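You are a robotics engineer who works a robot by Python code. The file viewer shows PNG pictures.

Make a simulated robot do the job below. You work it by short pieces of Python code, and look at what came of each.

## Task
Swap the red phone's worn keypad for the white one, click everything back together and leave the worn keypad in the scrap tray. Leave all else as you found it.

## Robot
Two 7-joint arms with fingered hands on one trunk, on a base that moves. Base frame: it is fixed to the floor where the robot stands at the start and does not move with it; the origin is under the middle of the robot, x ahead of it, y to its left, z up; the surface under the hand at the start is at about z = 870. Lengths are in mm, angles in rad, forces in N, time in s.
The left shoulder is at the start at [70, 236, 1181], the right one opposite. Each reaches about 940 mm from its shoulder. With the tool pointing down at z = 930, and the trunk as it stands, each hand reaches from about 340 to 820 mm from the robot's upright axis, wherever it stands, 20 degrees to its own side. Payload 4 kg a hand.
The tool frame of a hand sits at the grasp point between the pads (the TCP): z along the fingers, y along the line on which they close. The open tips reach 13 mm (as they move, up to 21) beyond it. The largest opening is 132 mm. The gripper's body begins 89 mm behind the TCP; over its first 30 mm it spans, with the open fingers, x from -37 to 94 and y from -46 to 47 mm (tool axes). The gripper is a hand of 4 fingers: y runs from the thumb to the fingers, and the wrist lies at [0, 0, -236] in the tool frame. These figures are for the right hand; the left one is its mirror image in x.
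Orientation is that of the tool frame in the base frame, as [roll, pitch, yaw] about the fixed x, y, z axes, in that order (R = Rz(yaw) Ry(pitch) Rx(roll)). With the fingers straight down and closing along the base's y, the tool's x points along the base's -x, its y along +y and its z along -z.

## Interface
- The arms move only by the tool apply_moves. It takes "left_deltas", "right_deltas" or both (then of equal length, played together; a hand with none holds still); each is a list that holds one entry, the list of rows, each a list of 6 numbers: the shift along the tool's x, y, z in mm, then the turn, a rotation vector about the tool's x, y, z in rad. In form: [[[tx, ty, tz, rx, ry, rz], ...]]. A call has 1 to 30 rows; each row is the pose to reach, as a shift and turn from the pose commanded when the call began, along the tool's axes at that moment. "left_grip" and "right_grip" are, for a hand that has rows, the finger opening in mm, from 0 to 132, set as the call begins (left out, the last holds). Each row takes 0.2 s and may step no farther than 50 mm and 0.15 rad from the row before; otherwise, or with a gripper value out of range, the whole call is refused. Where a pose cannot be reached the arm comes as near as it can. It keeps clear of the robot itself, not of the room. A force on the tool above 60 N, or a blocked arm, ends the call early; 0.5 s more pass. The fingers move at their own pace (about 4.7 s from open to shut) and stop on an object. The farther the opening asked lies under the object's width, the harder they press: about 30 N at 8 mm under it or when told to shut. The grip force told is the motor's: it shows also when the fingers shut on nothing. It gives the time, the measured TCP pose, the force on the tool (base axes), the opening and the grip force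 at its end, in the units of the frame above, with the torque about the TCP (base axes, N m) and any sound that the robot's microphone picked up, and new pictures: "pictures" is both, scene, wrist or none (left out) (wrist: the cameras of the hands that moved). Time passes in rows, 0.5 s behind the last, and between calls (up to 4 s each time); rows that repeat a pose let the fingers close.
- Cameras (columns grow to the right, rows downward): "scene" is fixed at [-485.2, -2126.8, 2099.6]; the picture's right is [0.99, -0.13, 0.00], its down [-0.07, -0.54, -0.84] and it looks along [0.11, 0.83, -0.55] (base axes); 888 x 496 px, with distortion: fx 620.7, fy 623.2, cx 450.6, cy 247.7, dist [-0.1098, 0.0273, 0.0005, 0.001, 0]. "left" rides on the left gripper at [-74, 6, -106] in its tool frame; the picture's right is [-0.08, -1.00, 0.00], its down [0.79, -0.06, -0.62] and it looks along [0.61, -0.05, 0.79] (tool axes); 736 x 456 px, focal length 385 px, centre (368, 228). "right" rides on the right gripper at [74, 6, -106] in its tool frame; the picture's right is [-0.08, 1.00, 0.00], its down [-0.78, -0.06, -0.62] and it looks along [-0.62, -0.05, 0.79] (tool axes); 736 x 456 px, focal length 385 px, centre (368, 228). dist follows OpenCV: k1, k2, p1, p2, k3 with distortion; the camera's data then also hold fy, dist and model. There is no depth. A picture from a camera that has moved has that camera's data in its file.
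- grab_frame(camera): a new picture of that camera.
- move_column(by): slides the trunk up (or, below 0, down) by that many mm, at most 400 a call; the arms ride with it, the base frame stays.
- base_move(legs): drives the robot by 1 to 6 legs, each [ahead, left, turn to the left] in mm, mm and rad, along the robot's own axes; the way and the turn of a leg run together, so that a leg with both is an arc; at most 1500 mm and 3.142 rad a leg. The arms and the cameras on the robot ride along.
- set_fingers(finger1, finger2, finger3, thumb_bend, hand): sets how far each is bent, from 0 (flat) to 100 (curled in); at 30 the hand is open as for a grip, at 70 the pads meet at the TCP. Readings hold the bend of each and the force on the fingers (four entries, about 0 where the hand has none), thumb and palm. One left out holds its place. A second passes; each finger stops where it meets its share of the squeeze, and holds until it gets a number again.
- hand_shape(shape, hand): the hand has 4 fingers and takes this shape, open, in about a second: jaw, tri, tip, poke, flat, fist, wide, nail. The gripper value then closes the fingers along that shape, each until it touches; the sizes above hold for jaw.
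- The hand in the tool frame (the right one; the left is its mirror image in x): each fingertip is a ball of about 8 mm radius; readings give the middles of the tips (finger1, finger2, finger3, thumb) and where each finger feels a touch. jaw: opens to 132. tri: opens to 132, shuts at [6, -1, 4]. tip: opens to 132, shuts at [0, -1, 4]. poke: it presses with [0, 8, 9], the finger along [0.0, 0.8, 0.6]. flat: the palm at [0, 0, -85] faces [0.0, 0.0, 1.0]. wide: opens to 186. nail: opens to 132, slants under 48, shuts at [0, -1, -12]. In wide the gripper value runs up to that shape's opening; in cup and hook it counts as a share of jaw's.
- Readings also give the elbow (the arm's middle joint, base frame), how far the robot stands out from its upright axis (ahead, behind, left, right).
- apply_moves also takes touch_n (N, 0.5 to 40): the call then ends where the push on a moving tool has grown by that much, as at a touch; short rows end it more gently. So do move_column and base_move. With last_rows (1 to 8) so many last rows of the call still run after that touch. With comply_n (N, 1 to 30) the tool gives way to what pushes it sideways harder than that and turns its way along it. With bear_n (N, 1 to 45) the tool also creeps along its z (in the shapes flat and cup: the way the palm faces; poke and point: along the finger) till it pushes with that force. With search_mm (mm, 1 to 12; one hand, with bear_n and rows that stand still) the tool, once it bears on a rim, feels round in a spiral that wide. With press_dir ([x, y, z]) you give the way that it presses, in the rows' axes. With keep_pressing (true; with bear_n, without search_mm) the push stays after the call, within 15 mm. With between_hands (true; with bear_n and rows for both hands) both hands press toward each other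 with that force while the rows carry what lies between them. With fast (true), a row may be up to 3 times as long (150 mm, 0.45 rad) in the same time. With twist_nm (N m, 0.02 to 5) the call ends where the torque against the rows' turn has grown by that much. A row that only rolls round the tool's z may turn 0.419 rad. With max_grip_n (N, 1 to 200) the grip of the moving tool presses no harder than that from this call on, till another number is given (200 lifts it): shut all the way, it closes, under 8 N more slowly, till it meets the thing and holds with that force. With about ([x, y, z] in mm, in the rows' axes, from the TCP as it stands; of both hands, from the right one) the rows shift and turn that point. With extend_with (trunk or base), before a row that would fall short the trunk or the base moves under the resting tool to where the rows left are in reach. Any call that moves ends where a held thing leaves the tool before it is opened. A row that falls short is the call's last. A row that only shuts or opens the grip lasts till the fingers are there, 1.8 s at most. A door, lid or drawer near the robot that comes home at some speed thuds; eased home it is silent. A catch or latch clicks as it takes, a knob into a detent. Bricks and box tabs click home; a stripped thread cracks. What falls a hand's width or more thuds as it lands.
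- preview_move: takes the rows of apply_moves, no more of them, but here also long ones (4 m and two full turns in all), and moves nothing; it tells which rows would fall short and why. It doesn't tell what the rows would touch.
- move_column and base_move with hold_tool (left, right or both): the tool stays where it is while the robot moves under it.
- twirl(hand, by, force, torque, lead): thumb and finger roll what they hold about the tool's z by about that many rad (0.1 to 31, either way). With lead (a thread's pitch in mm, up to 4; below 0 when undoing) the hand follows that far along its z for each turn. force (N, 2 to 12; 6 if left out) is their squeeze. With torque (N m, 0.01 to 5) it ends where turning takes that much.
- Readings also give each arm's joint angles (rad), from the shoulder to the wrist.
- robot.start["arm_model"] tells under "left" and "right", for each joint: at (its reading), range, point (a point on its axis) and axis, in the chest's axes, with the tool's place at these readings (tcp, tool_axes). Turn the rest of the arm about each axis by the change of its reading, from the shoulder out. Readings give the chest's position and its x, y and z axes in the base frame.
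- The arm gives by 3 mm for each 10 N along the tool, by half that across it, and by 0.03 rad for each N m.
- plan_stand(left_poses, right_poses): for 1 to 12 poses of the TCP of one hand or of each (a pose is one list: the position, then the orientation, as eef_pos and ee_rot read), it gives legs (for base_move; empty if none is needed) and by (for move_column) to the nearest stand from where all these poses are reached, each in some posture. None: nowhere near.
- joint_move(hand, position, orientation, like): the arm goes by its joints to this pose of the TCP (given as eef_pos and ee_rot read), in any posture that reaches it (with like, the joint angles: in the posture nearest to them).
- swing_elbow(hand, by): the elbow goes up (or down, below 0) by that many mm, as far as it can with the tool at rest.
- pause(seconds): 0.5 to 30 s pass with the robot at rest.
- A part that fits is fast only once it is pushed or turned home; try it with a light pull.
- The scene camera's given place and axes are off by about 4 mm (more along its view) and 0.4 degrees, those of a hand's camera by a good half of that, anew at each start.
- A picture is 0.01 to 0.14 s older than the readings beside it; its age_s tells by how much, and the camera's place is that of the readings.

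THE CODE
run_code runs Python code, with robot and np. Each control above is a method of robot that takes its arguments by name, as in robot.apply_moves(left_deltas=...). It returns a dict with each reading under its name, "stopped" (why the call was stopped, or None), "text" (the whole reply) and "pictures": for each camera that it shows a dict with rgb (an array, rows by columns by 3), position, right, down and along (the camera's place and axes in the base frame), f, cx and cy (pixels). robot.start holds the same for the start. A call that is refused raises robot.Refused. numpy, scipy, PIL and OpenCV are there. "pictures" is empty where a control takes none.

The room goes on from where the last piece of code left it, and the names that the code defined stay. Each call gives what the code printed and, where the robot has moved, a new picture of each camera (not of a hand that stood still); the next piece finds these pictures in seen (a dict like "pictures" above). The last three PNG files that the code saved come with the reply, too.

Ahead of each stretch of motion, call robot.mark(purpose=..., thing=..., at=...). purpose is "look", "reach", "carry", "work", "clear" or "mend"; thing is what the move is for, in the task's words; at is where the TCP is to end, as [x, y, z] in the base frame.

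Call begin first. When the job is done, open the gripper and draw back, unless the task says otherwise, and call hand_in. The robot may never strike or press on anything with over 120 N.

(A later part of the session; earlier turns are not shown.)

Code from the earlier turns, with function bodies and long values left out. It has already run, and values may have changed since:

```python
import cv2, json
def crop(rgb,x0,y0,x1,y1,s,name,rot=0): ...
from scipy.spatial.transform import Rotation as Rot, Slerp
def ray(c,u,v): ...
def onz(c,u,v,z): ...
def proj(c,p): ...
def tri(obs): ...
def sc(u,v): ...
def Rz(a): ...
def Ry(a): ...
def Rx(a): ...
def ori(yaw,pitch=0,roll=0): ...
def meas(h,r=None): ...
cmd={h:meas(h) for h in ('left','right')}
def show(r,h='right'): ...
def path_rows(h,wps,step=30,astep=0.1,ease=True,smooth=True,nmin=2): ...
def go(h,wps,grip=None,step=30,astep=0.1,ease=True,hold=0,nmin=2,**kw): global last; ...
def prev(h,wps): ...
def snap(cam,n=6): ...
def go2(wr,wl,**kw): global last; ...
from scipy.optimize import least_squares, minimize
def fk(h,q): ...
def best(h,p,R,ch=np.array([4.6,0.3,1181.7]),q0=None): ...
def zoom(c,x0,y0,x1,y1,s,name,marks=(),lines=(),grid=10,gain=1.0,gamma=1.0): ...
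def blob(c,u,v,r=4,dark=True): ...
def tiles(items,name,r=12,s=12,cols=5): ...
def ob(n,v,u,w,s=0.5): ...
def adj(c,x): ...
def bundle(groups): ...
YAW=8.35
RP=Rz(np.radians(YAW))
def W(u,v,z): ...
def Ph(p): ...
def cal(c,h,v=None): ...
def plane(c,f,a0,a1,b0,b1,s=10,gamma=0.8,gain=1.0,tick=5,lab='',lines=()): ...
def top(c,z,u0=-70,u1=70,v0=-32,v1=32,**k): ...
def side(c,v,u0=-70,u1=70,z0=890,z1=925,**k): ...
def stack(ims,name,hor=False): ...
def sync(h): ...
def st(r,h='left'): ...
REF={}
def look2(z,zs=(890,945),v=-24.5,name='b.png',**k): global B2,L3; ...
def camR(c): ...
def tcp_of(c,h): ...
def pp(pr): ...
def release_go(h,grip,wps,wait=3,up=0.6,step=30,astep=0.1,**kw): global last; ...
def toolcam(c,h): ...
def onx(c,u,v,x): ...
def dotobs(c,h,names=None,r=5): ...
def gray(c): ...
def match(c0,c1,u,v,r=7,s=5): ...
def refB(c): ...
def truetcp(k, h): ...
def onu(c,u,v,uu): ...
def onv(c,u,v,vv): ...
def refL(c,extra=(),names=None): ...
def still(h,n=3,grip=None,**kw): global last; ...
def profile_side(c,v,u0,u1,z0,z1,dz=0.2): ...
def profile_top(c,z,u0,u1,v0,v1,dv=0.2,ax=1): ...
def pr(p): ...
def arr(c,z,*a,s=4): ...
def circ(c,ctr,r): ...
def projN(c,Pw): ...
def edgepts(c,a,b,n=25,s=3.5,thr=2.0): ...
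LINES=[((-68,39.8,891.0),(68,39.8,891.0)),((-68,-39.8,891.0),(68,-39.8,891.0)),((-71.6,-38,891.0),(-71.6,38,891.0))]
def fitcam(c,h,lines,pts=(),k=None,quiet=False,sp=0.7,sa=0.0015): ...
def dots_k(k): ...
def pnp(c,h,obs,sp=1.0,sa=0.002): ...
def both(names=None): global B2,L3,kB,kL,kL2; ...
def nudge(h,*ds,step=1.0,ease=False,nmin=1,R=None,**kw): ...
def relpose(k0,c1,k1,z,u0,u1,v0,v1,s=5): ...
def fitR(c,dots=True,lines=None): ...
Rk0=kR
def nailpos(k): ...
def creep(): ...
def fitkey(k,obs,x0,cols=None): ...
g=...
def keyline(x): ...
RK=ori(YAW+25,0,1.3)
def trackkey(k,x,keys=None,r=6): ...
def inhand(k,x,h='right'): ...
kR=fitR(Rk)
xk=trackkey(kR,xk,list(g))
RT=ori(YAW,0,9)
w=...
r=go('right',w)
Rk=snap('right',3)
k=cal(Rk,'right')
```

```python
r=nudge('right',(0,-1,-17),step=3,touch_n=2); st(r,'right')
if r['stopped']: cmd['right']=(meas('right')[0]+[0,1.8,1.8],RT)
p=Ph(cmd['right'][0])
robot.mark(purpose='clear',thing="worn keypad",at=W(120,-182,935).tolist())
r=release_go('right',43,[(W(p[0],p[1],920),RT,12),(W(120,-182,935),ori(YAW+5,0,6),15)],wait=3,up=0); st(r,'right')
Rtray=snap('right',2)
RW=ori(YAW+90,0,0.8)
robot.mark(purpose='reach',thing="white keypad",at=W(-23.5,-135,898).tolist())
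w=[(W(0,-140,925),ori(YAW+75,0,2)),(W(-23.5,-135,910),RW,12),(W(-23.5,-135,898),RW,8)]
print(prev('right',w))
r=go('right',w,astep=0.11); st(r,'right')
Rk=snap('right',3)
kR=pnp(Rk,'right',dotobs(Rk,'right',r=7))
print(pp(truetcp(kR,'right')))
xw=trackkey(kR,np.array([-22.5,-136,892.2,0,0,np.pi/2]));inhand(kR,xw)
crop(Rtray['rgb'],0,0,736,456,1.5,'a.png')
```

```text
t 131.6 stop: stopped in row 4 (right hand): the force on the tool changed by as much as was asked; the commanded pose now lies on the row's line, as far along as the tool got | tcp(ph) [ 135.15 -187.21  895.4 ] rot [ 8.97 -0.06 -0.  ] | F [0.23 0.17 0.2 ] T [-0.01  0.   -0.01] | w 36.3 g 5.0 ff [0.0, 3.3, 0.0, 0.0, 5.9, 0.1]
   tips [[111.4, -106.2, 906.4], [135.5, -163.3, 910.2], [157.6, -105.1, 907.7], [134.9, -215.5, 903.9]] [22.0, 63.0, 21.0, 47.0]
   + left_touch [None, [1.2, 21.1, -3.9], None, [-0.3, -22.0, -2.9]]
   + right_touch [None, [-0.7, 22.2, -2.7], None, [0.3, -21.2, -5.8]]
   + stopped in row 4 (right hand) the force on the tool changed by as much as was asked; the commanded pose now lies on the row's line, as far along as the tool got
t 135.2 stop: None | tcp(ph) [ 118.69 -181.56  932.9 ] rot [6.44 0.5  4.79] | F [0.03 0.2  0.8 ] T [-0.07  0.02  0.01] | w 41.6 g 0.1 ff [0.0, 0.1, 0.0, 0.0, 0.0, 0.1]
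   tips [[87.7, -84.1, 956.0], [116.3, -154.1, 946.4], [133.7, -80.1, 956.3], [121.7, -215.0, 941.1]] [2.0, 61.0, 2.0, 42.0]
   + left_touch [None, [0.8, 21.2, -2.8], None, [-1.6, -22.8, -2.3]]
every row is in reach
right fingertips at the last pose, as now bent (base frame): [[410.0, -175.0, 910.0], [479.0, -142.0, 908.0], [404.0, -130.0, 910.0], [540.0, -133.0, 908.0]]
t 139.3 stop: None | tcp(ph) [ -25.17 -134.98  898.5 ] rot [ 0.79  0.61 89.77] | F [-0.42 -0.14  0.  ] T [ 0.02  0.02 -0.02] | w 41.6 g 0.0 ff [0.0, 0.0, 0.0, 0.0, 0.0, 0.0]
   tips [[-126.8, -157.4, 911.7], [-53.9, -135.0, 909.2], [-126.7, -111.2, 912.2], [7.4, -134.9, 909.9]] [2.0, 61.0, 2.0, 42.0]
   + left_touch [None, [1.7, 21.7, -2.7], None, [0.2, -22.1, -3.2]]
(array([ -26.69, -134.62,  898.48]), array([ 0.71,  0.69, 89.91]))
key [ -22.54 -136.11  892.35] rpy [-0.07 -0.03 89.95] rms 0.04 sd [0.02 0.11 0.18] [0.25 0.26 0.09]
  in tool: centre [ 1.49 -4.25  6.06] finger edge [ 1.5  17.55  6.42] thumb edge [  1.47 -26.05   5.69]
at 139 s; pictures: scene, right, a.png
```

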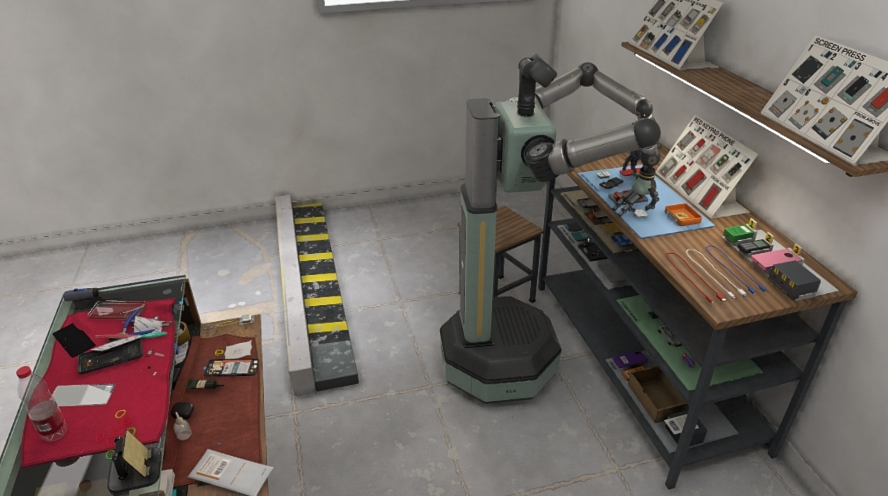

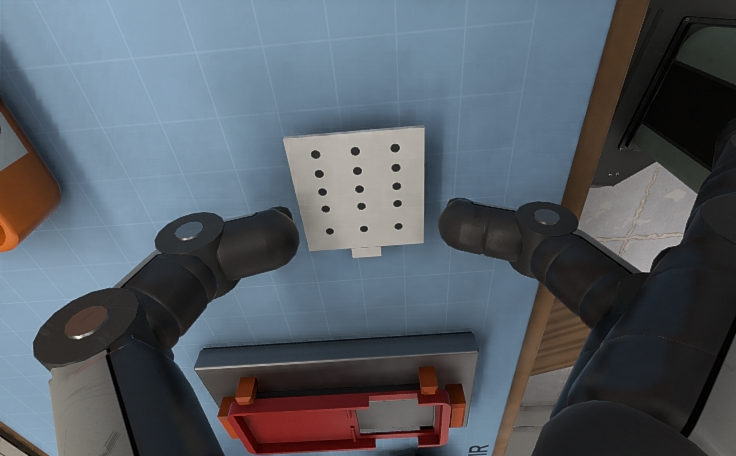

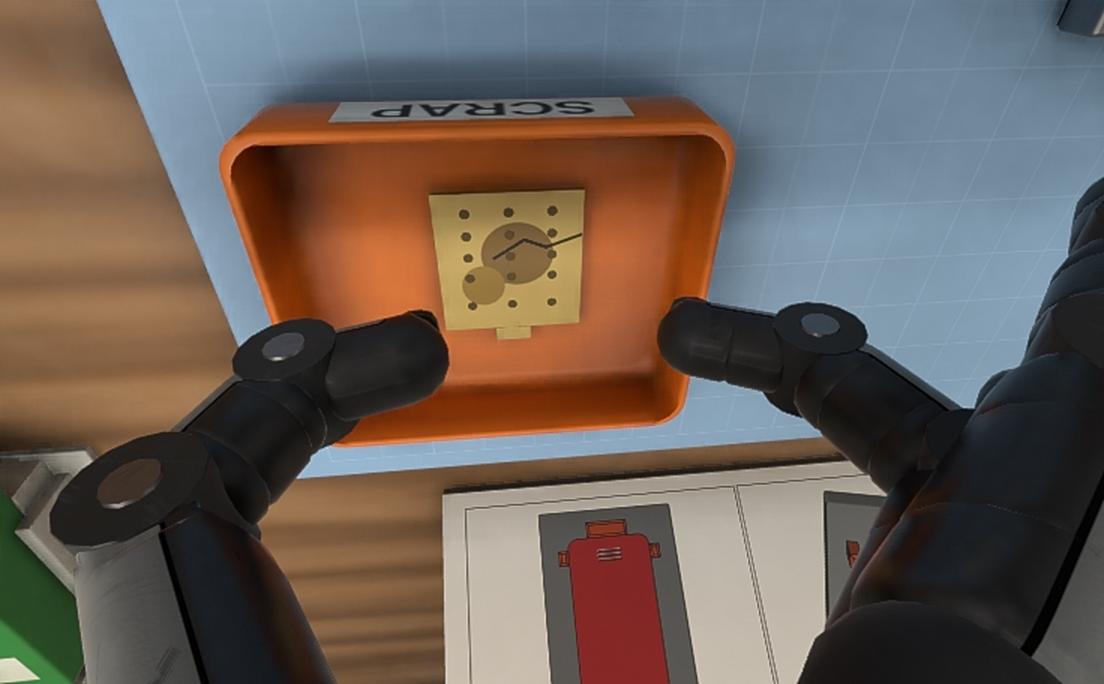

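```python
RW=ori(YAW+90,0,1.2)
robot.mark(purpose='reach',thing="white keypad",at=W(-23.5,-135,887.5).tolist())
r=nudge('right',(3.1,-0.3,-4),(0,0,-6.6),step=2.5,R=RW); st(r,'right')
def wk():
    global Rk,kR,xw
    Rk=snap('right',3)
    kR=pnp(Rk,'right',dotobs(Rk,'right',r=7))
    print(pp(truetcp(kR,'right')))
    xw=trackkey(kR,xw);inhand(kR,xw)
wk()
```

```text
t 140.7 stop: None | tcp(ph) [ -21.73 -134.97  885.2 ] rot [ 1.42  1.06 89.66] | F [ 0.05 -1.02 -0.7 ] T [ 0.01 -0.    0.02] | w 41.6 g 0.0 ff [0.0, 0.0, 0.0, 0.0, 0.0, 0.1]
   tips [[-123.2, -157.2, 899.6], [-50.3, -134.9, 896.3], [-123.0, -111.0, 900.2], [11.0, -135.0, 896.2]] [2.0, 61.0, 2.0, 42.0]
   + left_touch [None, [1.5, 22.1, -3.3], None, [-0.9, -22.4, -3.0]]
(array([ -23.39, -135.02,  887.64]), array([ 1.37,  1.01, 89.89]))
key [ -22.53 -136.09  892.3 ] rpy [ 0.09 -0.12 89.94] rms 0.03 sd [0.02 0.11 0.15] [0.22 0.22 0.09]
  in tool: centre [ 1.05 -0.74 -4.69] finger edge [ 1.06 21.06 -4.15] thumb edge [  1.03 -22.53  -5.23]
at 141 s; pictures: scene, right
```

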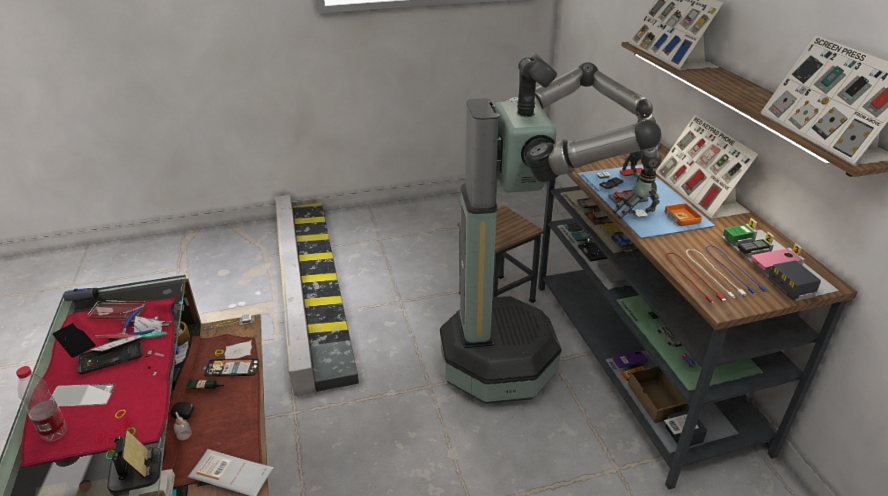

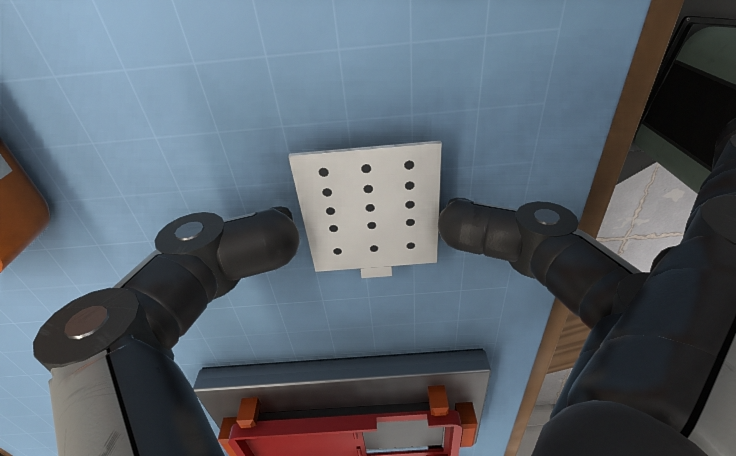

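```python
Rshell=kR
r=still('right',5,grip=26,max_grip_n=5); st(r,'right')
robot.mark(purpose='carry',thing="white keypad",at=W(-28.2,0.8,900).tolist())
r=nudge('right',(0,0,8),step=1.8); st(r,'right')
Rk=snap('right',3);kR=cal(Rk,'right');xw[2]+=7
xw=trackkey(kR,xw);inhand(kR,xw)
p,R=truetcp(kR,'right');KH=(R.T@(W(*xw[:3])-p),R.T@RP@Rot.from_rotvec(xw[3:]).as_matrix())
stack([top(Rshell,908,-65,65,-35,35,gamma=0.6),top(Rk0,908,-65,65,-35,35,gamma=0.6)],'a.png')
```

```text
t 142.5 stop: None | tcp(ph) [ -21.73 -134.97  885.6 ] rot [ 1.29  0.92 89.77] | F [-1.3  -0.62  0.9 ] T [ 0.   -0.06 -0.03] | w 36.2 g 5.0 ff [0.0, 4.1, 0.1, 0.1, 4.6, 0.0]
   tips [[-109.4, -156.9, 887.0], [-47.0, -135.4, 897.3], [-106.1, -111.7, 886.8], [6.6, -134.7, 897.9]] [17.0, 64.0, 21.0, 46.0]
   + left_mean force [-0.03, -0.04, -0.22]
   + left_touch [None, [0.9, 22.1, -2.9], None, [-0.6, -22.4, -2.6]]
   + right_mean force [-0.15, -0.11, 0.87]
   + right_touch [None, [-0.1, 21.7, -3.9], None, [-0.5, -22.5, -5.6]]
t 143.8 stop: None | tcp(ph) [ -21.62 -134.89  892.8 ] rot [ 1.38  0.92 89.77] | F [-0.43  1.18  0.  ] T [0.   0.01 0.01] | w 36.0 g 5.3 ff [0.0, 3.8, 0.1, 0.1, 4.9, 0.1]
   tips [[-109.3, -156.9, 894.2], [-46.5, -134.1, 904.7], [-103.2, -111.8, 893.5], [6.7, -134.7, 905.1]] [17.0, 64.0, 22.0, 46.0]
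   + left_touch [None, [0.9, 22.2, -3.1], None, [-1.4, -22.1, -2.7]]
   + right_touch [None, [-0.5, 21.0, -4.4], None, [0.1, -22.1, -4.5]]
key [ -22.77 -135.71  900.15] rpy [ 0.81 -0.29 89.81] rms 0.04 sd [0.02 0.11 0.15] [0.22 0.22 0.09]
  in tool: centre [ 1.14 -2.18 -4.34] finger edge [ 1.1  19.62 -4.07] thumb edge [  1.19 -23.97  -4.61]
at 144 s; pictures: scene, right, a.png
```

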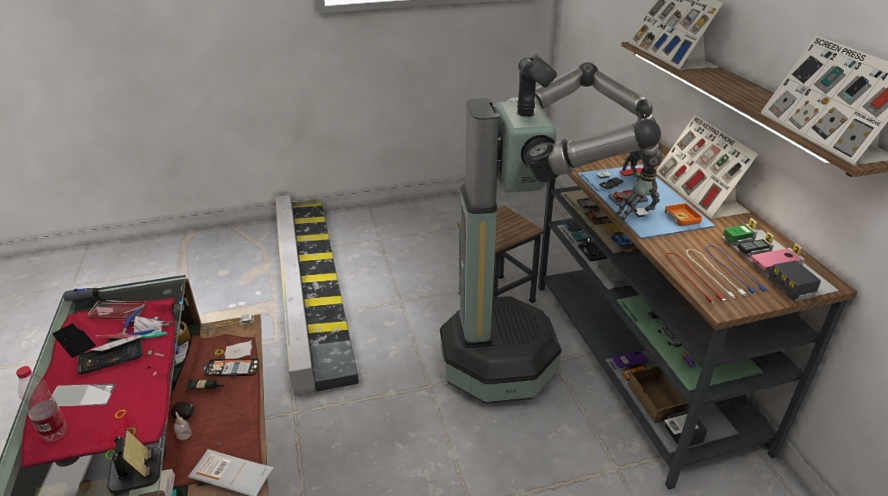

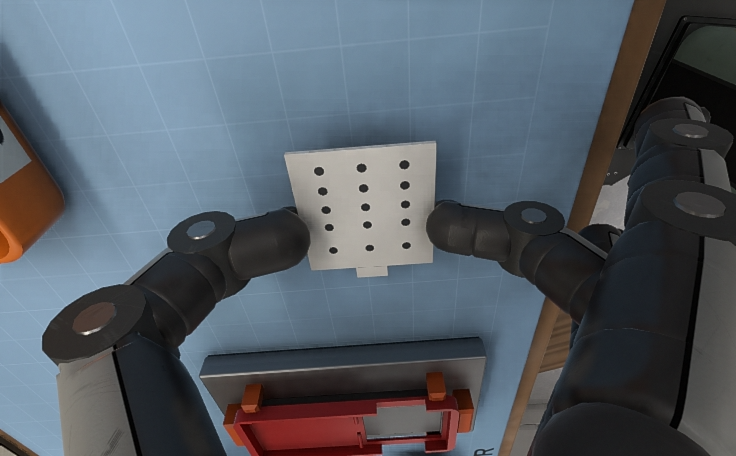

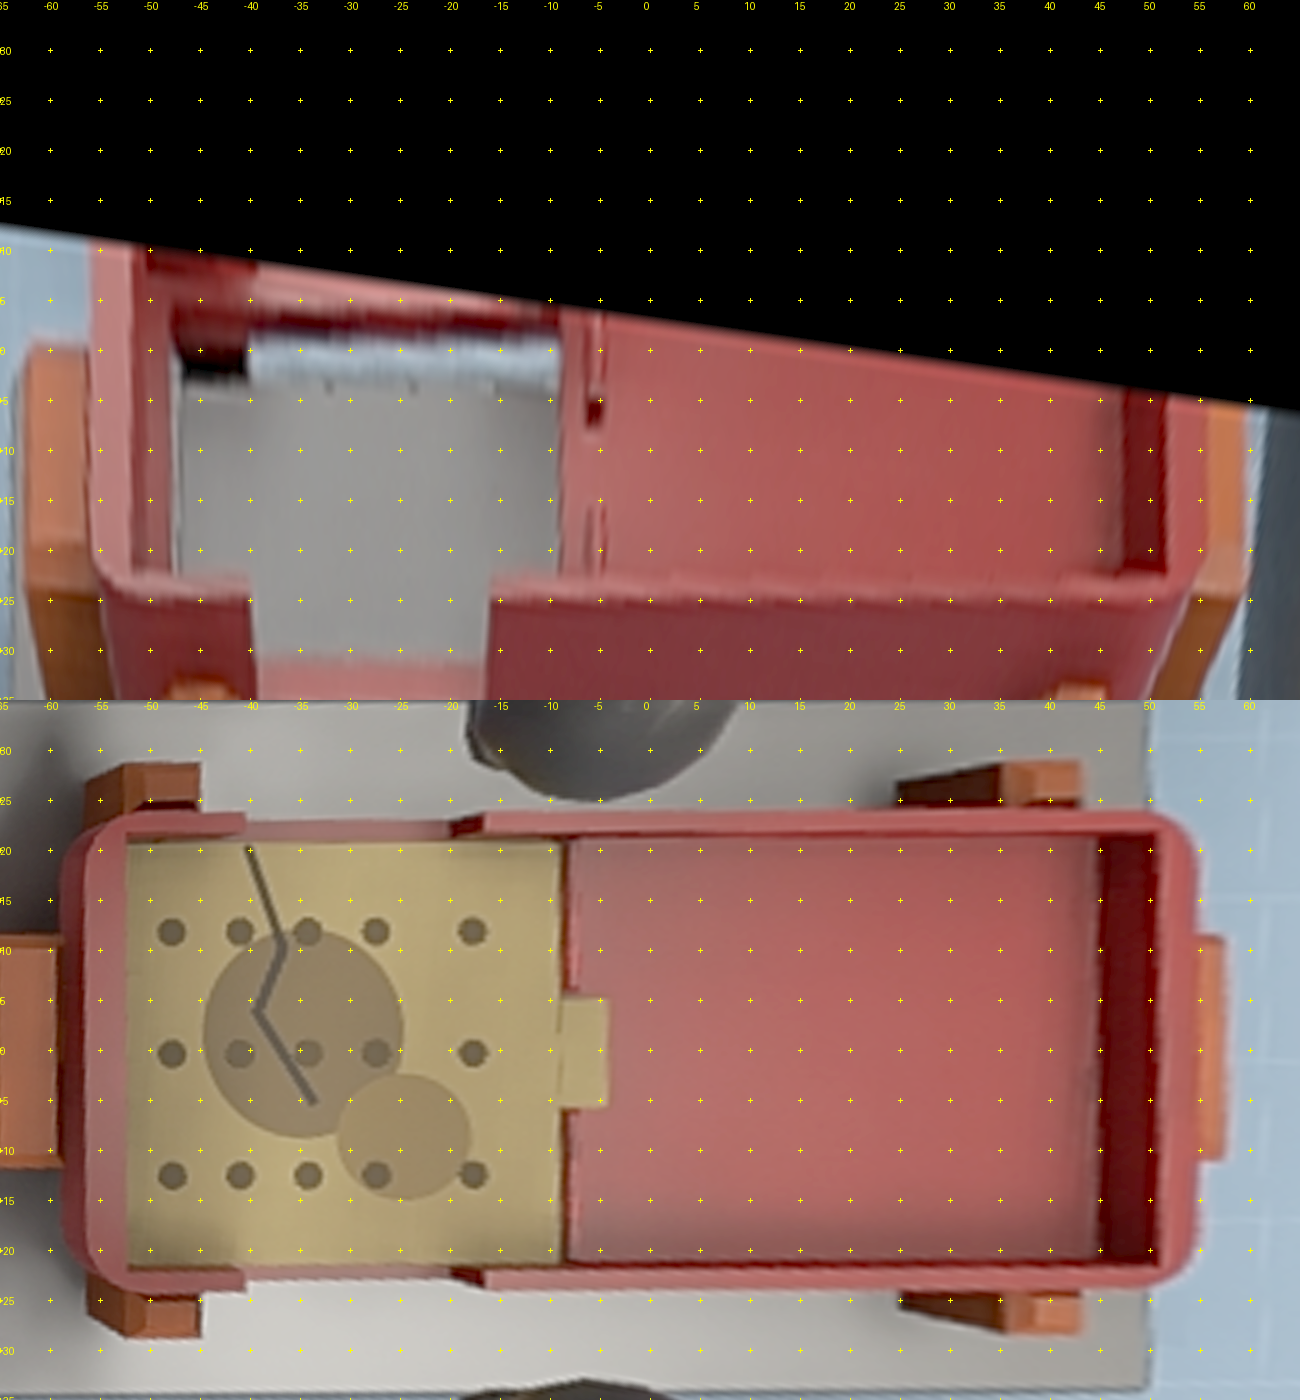

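```python
RK=ori(YAW,0,0.7)
# tracked command = true pose + offset seen at the phone earlier (about none)
r=go('right',[(W(-24,-125,922),ori(YAW+80,0,1),9),(W(-27,-12,926),ori(YAW+5,0,0.7),16),(W(-26.7,2,919),RK,9),(W(-26.7,2,909),RK,5)],astep=0.125); st(r,'right')
SH=[((-14,s*24.1,908),(48,s*24.1,908)) for s in(1,-1)]+[((-14,s*22.15,908),(50,s*22.15,908)) for s in(1,-1)]+[((s*56,-17,908),(s*56,17,908)) for s in(1,-1)]+[((s*52,-20,908),(s*52,20,908)) for s in(1,-1)]
PL=LINES[:3]+[((71.6,-38,891.0),(71.6,38,891.0))]
def shift(k,d):
    k=dict(k);k['position']=k['position']+RP@np.array(d,float);return k
def coarse(k,lines,rng=2.0):
    im=cv2.GaussianBlur(np.sqrt(k['rgb'].astype(np.float32)),(0,0),0.9)
    gx,gy=cv2.Sobel(im,cv2.CV_32F,1,0),cv2.Sobel(im,cv2.CV_32F,0,1)
    Ps=[];Ns=[]
    for a,b in lines:
        Pw=np.array([W(*(np.array(a)+(np.array(b)-np.array(a))*t)) for t in np.linspace(0,1,25)])
        q=projN(k,Pw);t=q[-1]-q[0];t/=np.linalg.norm(t);Ps.append(Pw);Ns+= [[-t[1],t[0]]]*25
    Ps=np.concatenate(Ps);Ns=np.array(Ns);bst=(-1,None)
    gr=np.arange(-rng,rng+.01,0.25)
    for du in gr:
        for dv in gr:
            for dz in gr[::2]:
                q=(projN(shift(k,(du,dv,dz)),Ps)-.5).astype(np.float32)[None]
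                g=cv2.remap(gx,q,None,cv2.INTER_LINEAR)[0]*Ns[:,:1]+cv2.remap(gy,q,None,cv2.INTER_LINEAR)[0]*Ns[:,1:]
                s=np.sqrt(np.linalg.norm(g,axis=1)).sum()
                if s>bst[0]: bst=(s,(du,dv,dz))
    return shift(k,bst[1]),bst[1]
def fine(k,lines,sa=0.0015):
    x=np.zeros(6)
    for it in range(2):
        kk=adj(k,x);Es=[edgepts(kk,a,b,30,1.6,1.0) for a,b in lines];E=sum(Es,[])
        P3=np.array([e[0] for e in E]);q=np.array([e[1] for e in E]);N=np.array([e[2] for e in E])
        def f(x):
            r=((projN(adj(k,x),P3)-q)*N).sum(1)/0.5
            return np.r_[np.sign(r)*np.sqrt(np.log1p(r**2))*0.4,x/[1,1,1,sa,sa,sa]]
        x=least_squares(f,x,x_scale=[1,1,1,.002,.002,.002]).x
    kk=adj(k,x)
    print('  res',[(len(e),round(float(np.median([(proj(kk,p)-q)@n for p,q,n in e])),2)) if e else None for e in Es])
    return kk
def locate(c,h,lines):
    k,d=coarse(cal(c,h),lines);k=fine(k,lines);print('  coarse',d,'tcp',pp(truetcp(k,h)),'cmd',pp(cmd[h]));return k
def keynow(z=None):
    global Rk,kR,xw
    Rk=snap('right',3);kR=locate(Rk,'right',SH+PL)
    p,R=truetcp(kR,'right')
    x=np.r_[Ph(p+R@KH[0]),Rot.from_matrix(RP.T@R@KH[1]).as_rotvec()] if z is None else np.array([-28.8,0,z,0,0,0])
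    xw=trackkey(kR,x);inhand(kR,xw)
    top(kR,908,-65,65,-35,35,gamma=0.6).save('a.png')
k=locate(REF['key']['raw'],'right',SH+PL);trackkey(k,np.array([-29,0,904.5,0,0,0]),list(g))
k=fine(coarse(Rk0,SH+PL)[0],SH+PL);trackkey(k,np.array([-29,0,904.5,0,0,0]),list(g))
keynow()
```

```text
t 148.5 stop: None | tcp(ph) [-28.86   3.73 906.8 ] rot [ 0.78 -0.   -0.07] | F [ 0.17  1.19 -0.2 ] T [0.01 0.03 0.01] | w 35.6 g 5.2 ff [0.0, 3.9, 0.1, 0.0, 4.6, 0.0]
   tips [[-51.1, 91.4, 907.3], [-28.0, 28.8, 918.4], [-6.0, 85.4, 906.4], [-28.5, -24.4, 919.4]] [17.0, 64.0, 22.0, 46.0]
   + left_touch [None, [0.9, 21.1, -3.3], None, [0.2, -22.3, -3.2]]
   + right_touch [None, [-0.6, 20.9, -3.9], None, [0.2, -21.5, -4.9]]
  res [(30, -0.02), (28, 0.0), (30, -0.38), (30, 0.4), (17, -0.15), (30, 0.22), (30, -0.05), (30, -0.11), (17, 0.24), (25, 1.11), (29, -0.12), (10, -0.88)]
  coarse (np.float64(-0.5), np.float64(0.25), np.float64(-1.5)) tcp (array([-29.29,   0.68, 901.58]), array([1.46, 0.17, 0.11])) cmd (array([-26.7,   2. , 909. ]), array([ 0.7, -0. ,  0. ]))
key [-28.94  -0.33 904.99] rpy [ 0.78  0.03 -0.02] rms 0.08 sd [0.12 0.02 0.17] [0.22 0.21 0.09]
  res [(29, 0.06), (28, -0.1), (30, -0.23), (30, 0.22), (28, -0.04), (30, 0.16), (30, 0.05), (30, -0.34), (25, -1.15), (27, 0.72), (30, 0.38), (21, -1.42)]
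key [-29.    -0.43 905.03] rpy [0.09 0.03 0.14] rms 0.08 sd [0.14 0.03 0.25] [0.31 0.29 0.11]
  res [(27, 0.02), (27, -0.05), (26, -0.28), (29, 0.35), (11, -0.05), (29, 0.39), (30, -0.02), (30, -1.21), (20, -1.29), (24, 1.14), (29, 0.12), (29, -0.9)]
  coarse (np.float64(-2.0), np.float64(-0.5), np.float64(-1.0)) tcp (array([-29.14,   5.17, 909.14]), array([0.76, 0.02, 0.05])) cmd (array([-26.7,   2. , 909. ]), array([ 0.7, -0. ,  0. ]))
key [-30.26   2.91 913.41] rpy [ 0.1  -0.09 -0.07] rms 0.04 sd [0.11 0.02 0.15] [0.2  0.19 0.09]
  in tool: centre [ 1.12 -2.2  -4.3 ] finger edge [ 1.07 19.6  -4.05] thumb edge [  1.17 -24.    -4.55]
at 149 s; pictures: scene, right, a.png
```

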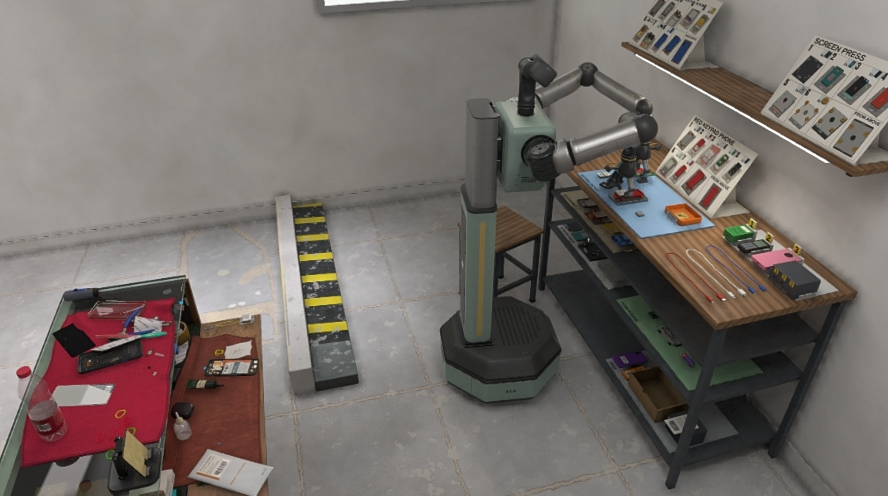

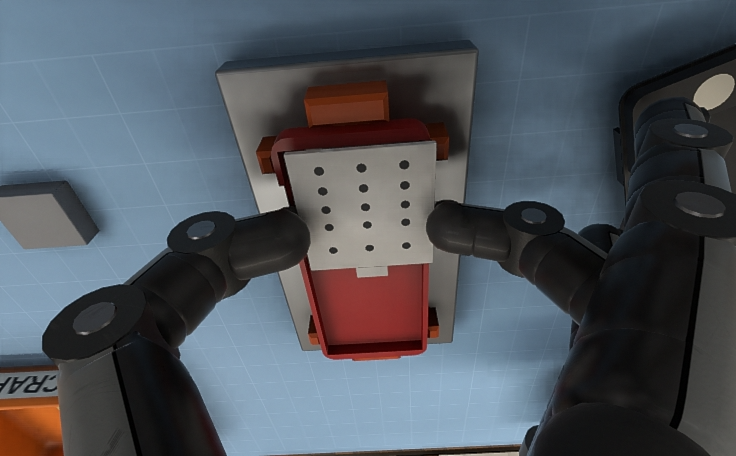

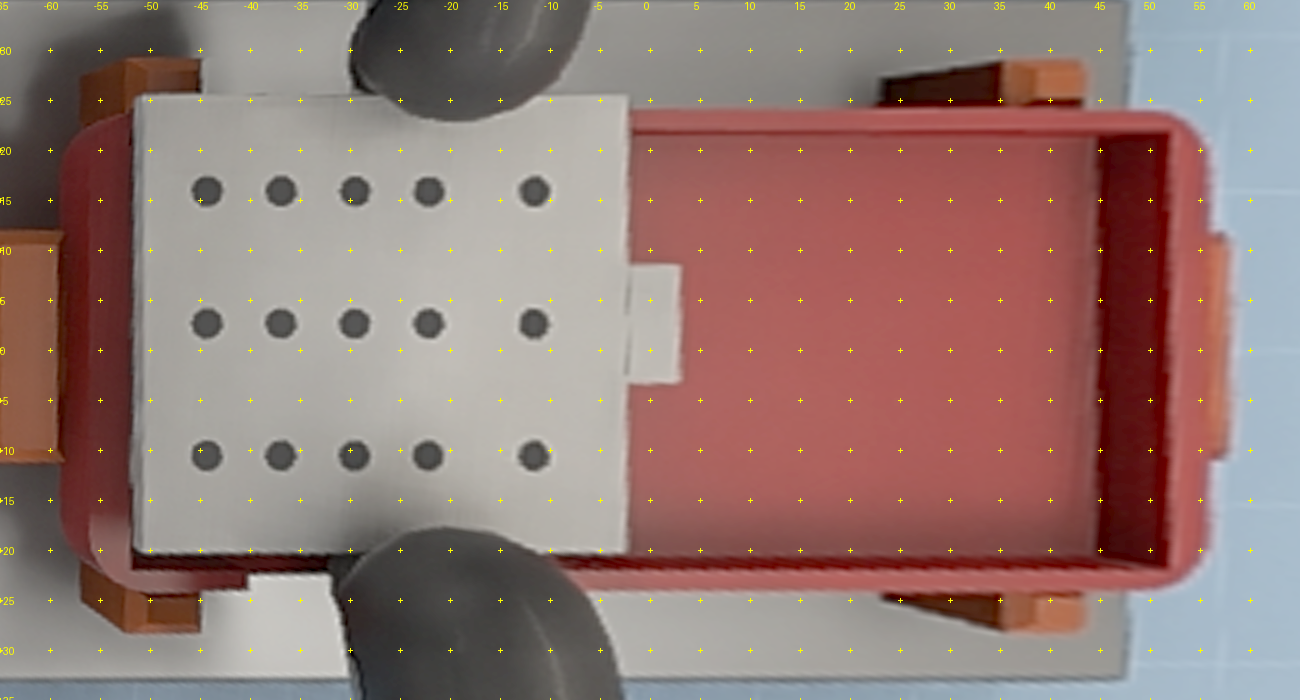

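```python
r=nudge('right',(2.2,-3.0,-1.2),(0,0,-1.0),step=1.6); st(r,'right')
keynow()
```

```text
t 149.6 stop: None | tcp(ph) [-25.21   0.37 905.8 ] rot [ 0.72 -0.   -0.01] | F [-1.29  0.19  0.5 ] T [ 0.03 -0.01  0.02] | w 35.6 g 5.0 ff [0.1, 3.9, 0.0, 0.0, 4.6, 0.0]
   tips [[-47.5, 88.0, 906.2], [-24.4, 25.4, 917.4], [-2.4, 82.1, 905.3], [-24.8, -27.8, 918.4]] [17.0, 64.0, 22.0, 46.0]
   + left_touch [None, [1.2, 20.9, -3.3], None, [-0.1, -21.8, -3.3]]
   + right_touch [None, [0.1, 20.8, -3.9], None, [0.0, -21.6, -4.9]]
  res [(28, 0.09), (25, -0.07), (28, -0.32), (27, 0.32), (11, -0.1), (30, 0.3), (30, -0.01), (30, -0.2), (25, -1.23), (29, 1.14), (29, 0.02), (29, -1.0)]
  coarse (np.float64(-1.0), np.float64(1.5), np.float64(0.0)) tcp (array([-26.75,   1.82, 908.2 ]), array([0.69, 0.04, 0.01])) cmd (array([-24.5,  -1. , 906.8]), array([ 0.7, -0. ,  0. ]))
key [-27.87  -0.43 912.49] rpy [ 0.03 -0.07 -0.11] rms 0.04 sd [0.11 0.02 0.15] [0.2  0.19 0.09]
  in tool: centre [ 1.13 -2.2  -4.32] finger edge [ 1.08 19.6  -4.06] thumb edge [  1.17 -24.    -4.57]
at 150 s; pictures: scene, a.png
```

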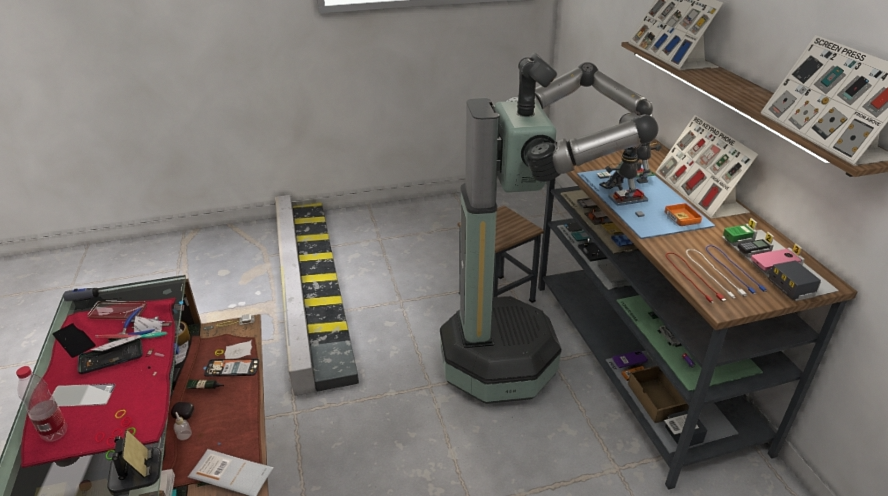

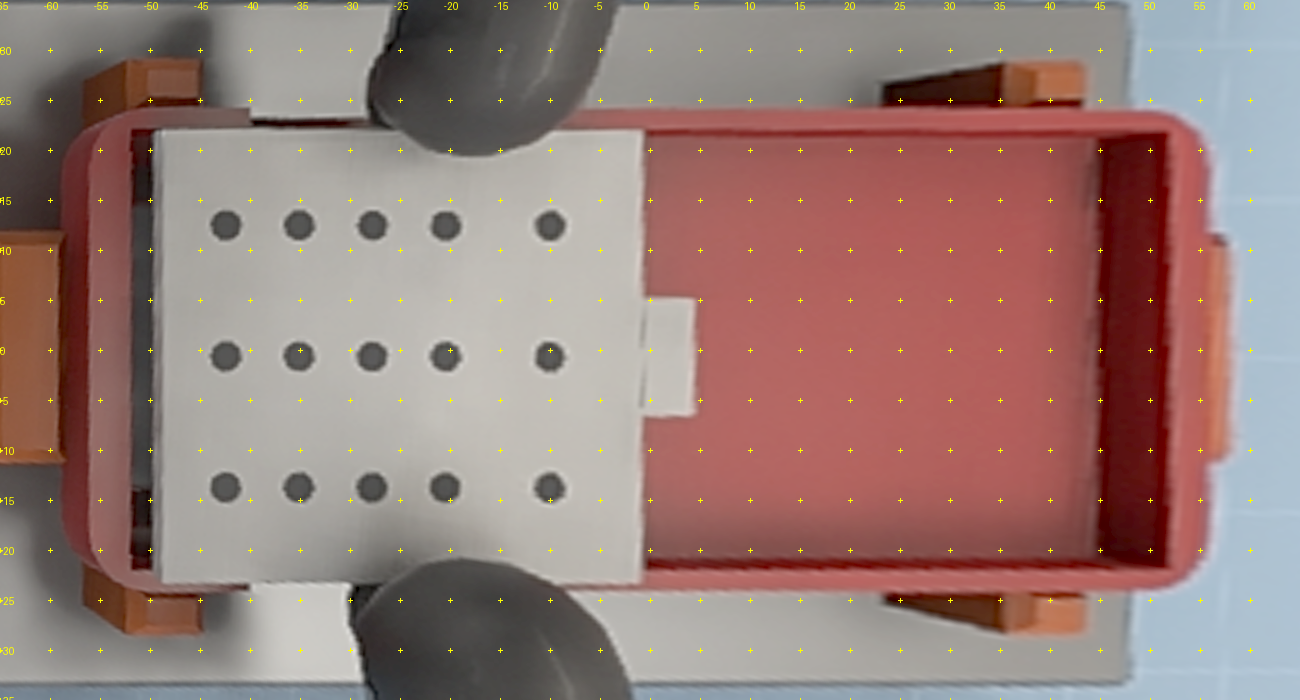

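```python
def nud(h,*ds,**kw):
    # a nudge that keeps the tracked command on its line after a touch
    p0,R0_=cmd[h];z0=meas(h)[0][2]
    r=nudge(h,*ds,**kw)
    if r['stopped']:
        d=RP@np.sum(ds,0);cmd[h]=(np.array([p0[0]+d[0],p0[1]+d[1],p0[2]+meas(h)[0][2]-z0]),kw.get('R',R0_))
    return r
r=nud('right',(-0.1,0.35,-1),(0,0,-3.2),step=1.1,touch_n=1.5); st(r,'right')
keynow()
```

```text
t 151.2 stop: stopped in row 4 (right hand): the force on the tool changed by as much as was asked; the commanded pose now lies on the row's line, as far along as the tool got | tcp(ph) [-25.42  -1.02 902.4 ] rot [ 0.72 -0.   -0.01] | F [-0.28  0.85 -0.4 ] T [ 0.04 -0.03 -0.01] | w 36.1 g 5.6 ff [0.0, 3.8, 0.1, 0.1, 5.8, 0.1]
   tips [[-47.7, 86.6, 902.8], [-24.6, 24.0, 914.0], [-2.6, 80.7, 901.9], [-25.9, -28.9, 914.5]] [17.0, 64.0, 22.0, 46.0]
   + left_touch [None, [1.1, 20.6, -3.4], None, [-0.6, -21.5, -2.7]]
   + right_touch [None, [0.4, 21.7, -4.1], None, [-0.7, -23.0, -5.1]]
   + stopped in row 4 (right hand) the force on the tool changed by as much as was asked; the commanded pose now lies on the row's line, as far along as the tool got
  res [(30, -0.01), (27, 0.01), (24, -0.45), (29, 0.31), (11, -0.04), (30, 0.4), (30, -0.04), (30, -0.2), (13, 0.13), (19, 1.2), (29, -0.18), (22, -0.93)]
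  coarse (np.float64(-0.25), np.float64(0.75), np.float64(0.0)) tcp (array([-26.17,   2.21, 904.69]), array([ 0.69, -0.11, -0.01])) cmd (array([-24.6 ,  -0.65, 903.4 ]), array([ 0.7, -0. ,  0. ]))
key [-27.36  -0.26 909.04] rpy [ 0.14 -0.17 -0.15] rms 0.04 sd [0.11 0.02 0.15] [0.2  0.19 0.09]
  in tool: centre [ 1.19 -2.42 -4.38] finger edge [ 1.13 19.38 -4.17] thumb edge [  1.24 -24.22  -4.59]
at 151 s; pictures: scene, right, a.png
```

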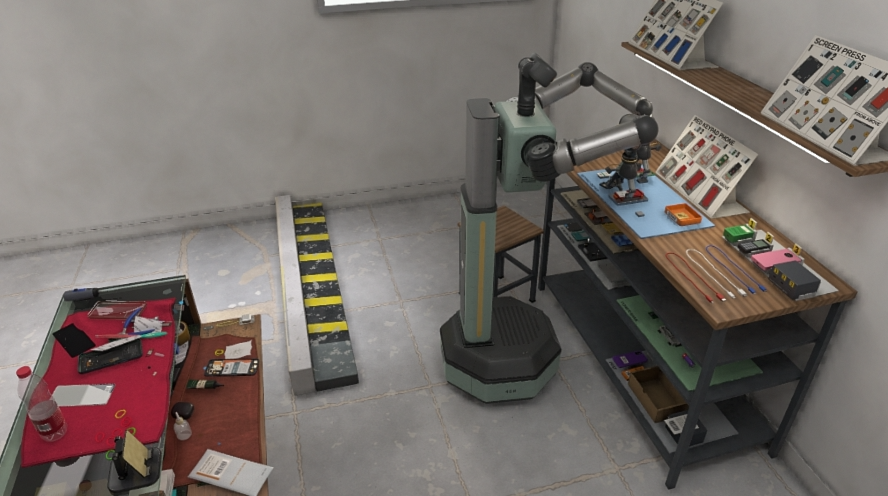

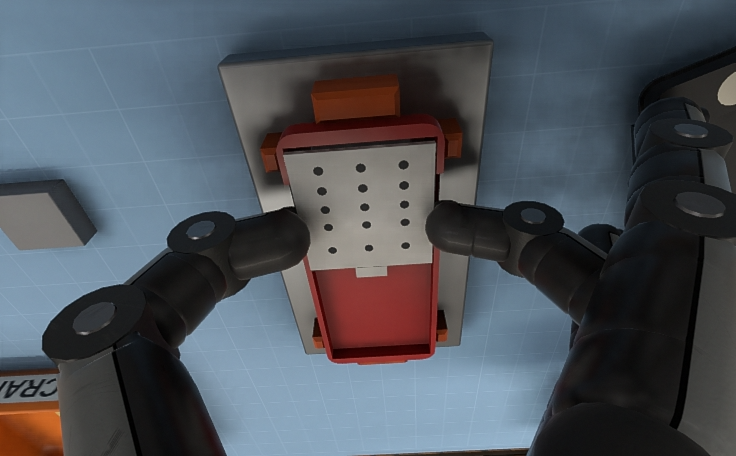

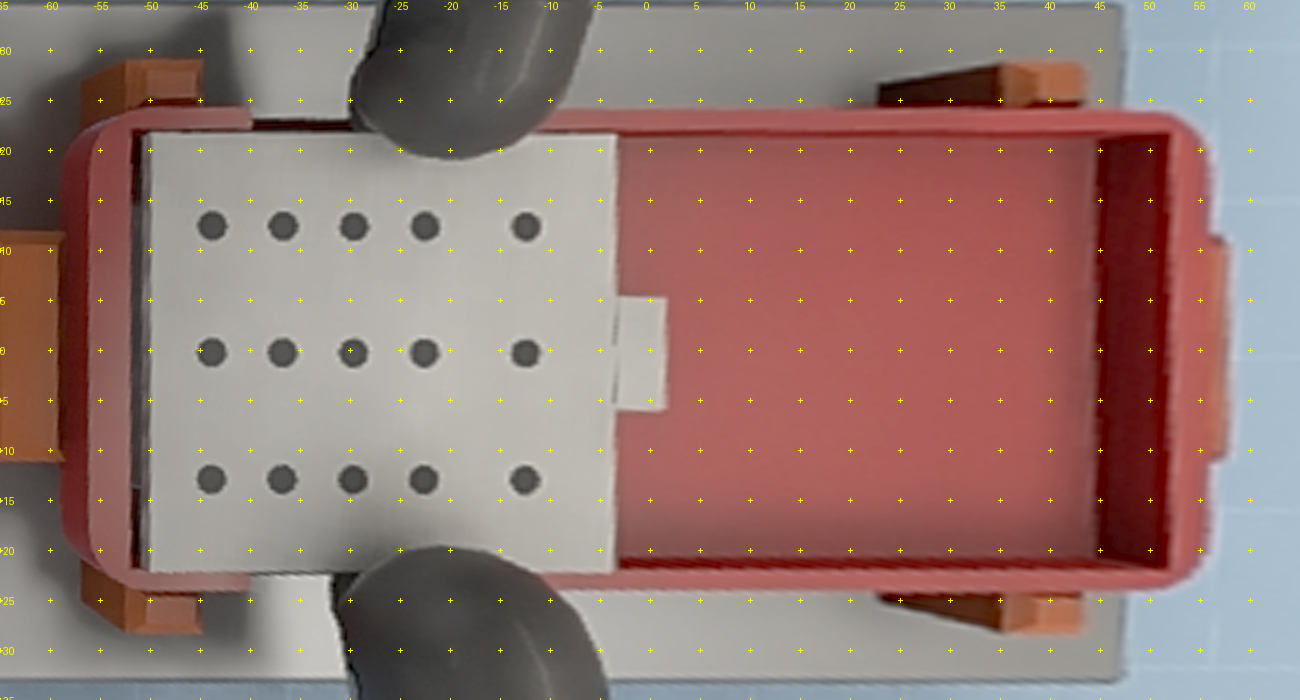

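```python
r=nud('right',(-1.5,0,-0.8),(0,0,-0.8),step=0.9); st(r,'right')
keynow()
```

```text
t 152.0 stop: None | tcp(ph) [-26.23   1.02 901.5 ] rot [ 0.72 -0.11 -0.01] | F [0.03 0.2  0.7 ] T [-0.04 -0.01 -0.01] | w 35.1 g 5.9 ff [0.0, 3.4, 0.0, 0.0, 5.5, 0.1]
   tips [[-48.5, 88.6, 901.9], [-25.4, 26.1, 913.1], [-3.4, 82.7, 901.1], [-26.8, -26.8, 913.5]] [17.0, 64.0, 22.0, 46.0]
   + left_touch [None, [1.2, 20.8, -2.8], None, [-1.2, -22.0, -2.7]]
   + right_touch [None, [-0.5, 20.9, -3.6], None, [-0.4, -22.6, -5.1]]
  res [(30, 0.06), (27, -0.07), (26, -0.33), (30, 0.34), (13, -0.15), (30, 0.21), (30, -0.09), (30, -0.1), (26, -1.29), (25, 1.19), (29, -0.13), (10, -0.87)]
  coarse (np.float64(-1.5), np.float64(0.0), np.float64(0.0)) tcp (array([-27.94,   2.31, 903.53]), array([ 0.75, -0.02,  0.07])) cmd (array([-26.1 ,  -0.65, 901.8 ]), array([ 0.7, -0. ,  0. ]))
key [-29.1   -0.13 907.52] rpy [-0.64 -0.04 -0.07] rms 0.04 sd [0.11 0.02 0.15] [0.21 0.19 0.09]
  in tool: centre [ 1.15 -2.39 -4.02] finger edge [ 1.1  19.4  -3.49] thumb edge [  1.21 -24.18  -4.55]
at 152 s; pictures: scene, a.png
```

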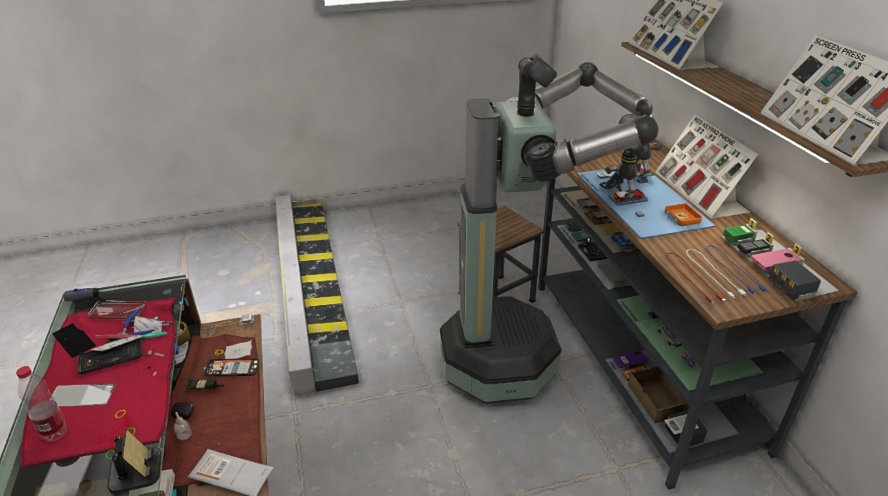

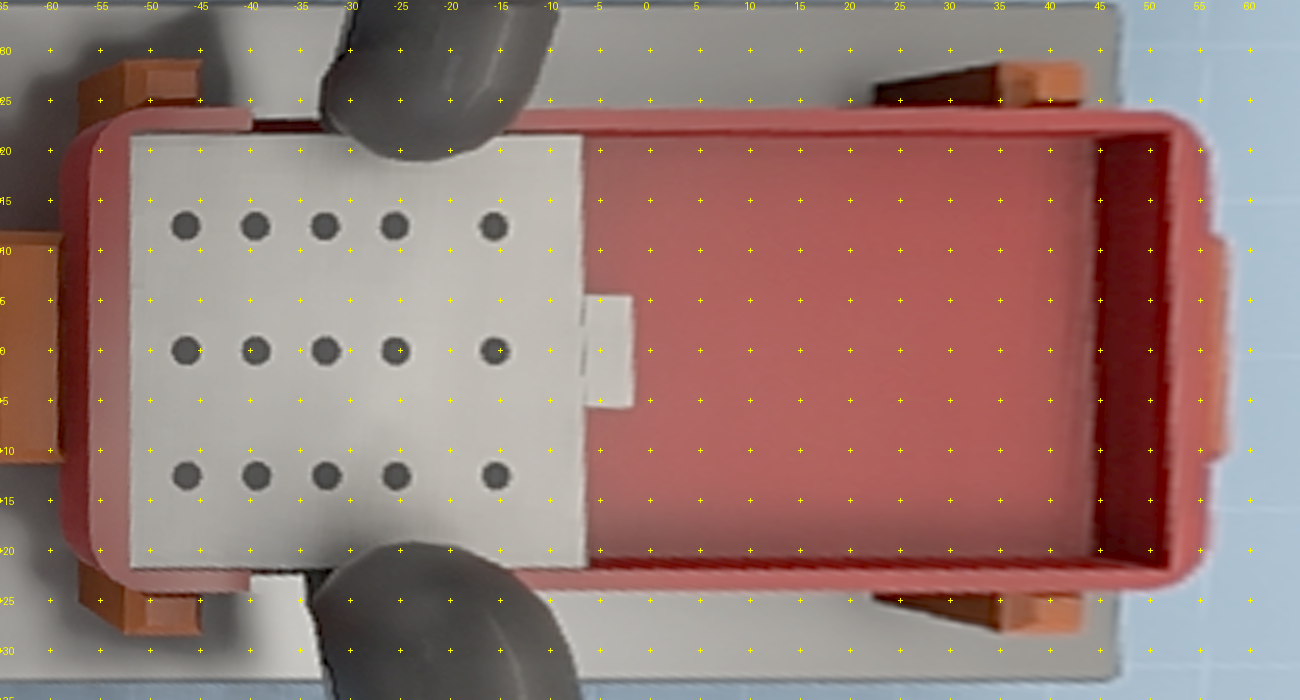

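```python
r=nud('right',(0,0,-3.4),step=0.85,touch_n=2); st(r,'right')
keynow()
```

```text
t 153.4 stop: stopped in row 4 (right hand): the force on the tool changed by as much as was asked; the commanded pose now lies on the row's line, as far along as the tool got | tcp(ph) [-27.36   0.18 899.8 ] rot [ 0.72 -0.   -0.01] | F [-0.41  0.67 -0.7 ] T [-0.01 -0.01 -0.03] | w 35.1 g 5.0 ff [0.0, 3.6, 0.0, 0.0, 5.4, 0.0]
   tips [[-49.7, 87.8, 900.2], [-26.6, 25.2, 911.4], [-4.6, 81.9, 899.3], [-27.1, -27.9, 912.4]] [17.0, 64.0, 22.0, 46.0]
   + left_touch [None, [1.1, 21.5, -2.7], None, [-1.0, -22.6, -4.0]]
   + right_touch [None, [0.4, 21.2, -3.0], None, [0.4, -23.2, -4.9]]
   + stopped in row 4 (right hand) the force on the tool changed by as much as was asked; the commanded pose now lies on the row's line, as far along as the tool got
  res [(30, 0.09), (28, 0.0), (30, -0.3), (30, 0.31), (15, -0.09), (30, 0.19), (30, -0.09), (30, -0.16), (29, -1.09), (24, 1.21), (29, 0.08), (11, -0.9)]
  coarse (np.float64(-1.5), np.float64(0.25), np.float64(0.0)) tcp (array([-27.84,   2.38, 901.17]), array([0.8 , 0.04, 0.03])) cmd (array([-26.1 ,  -0.65, 900.1 ]), array([ 0.7, -0. ,  0. ]))
key [-29.    -0.04 905.17] rpy [-0.65 -0.02 -0.12] rms 0.04 sd [0.11 0.02 0.15] [0.21 0.19 0.09]
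  in tool: centre [ 1.16 -2.37 -4.03] finger edge [ 1.11 19.43 -3.48] thumb edge [  1.22 -24.16  -4.59]
at 153 s; pictures: scene, a.png
```

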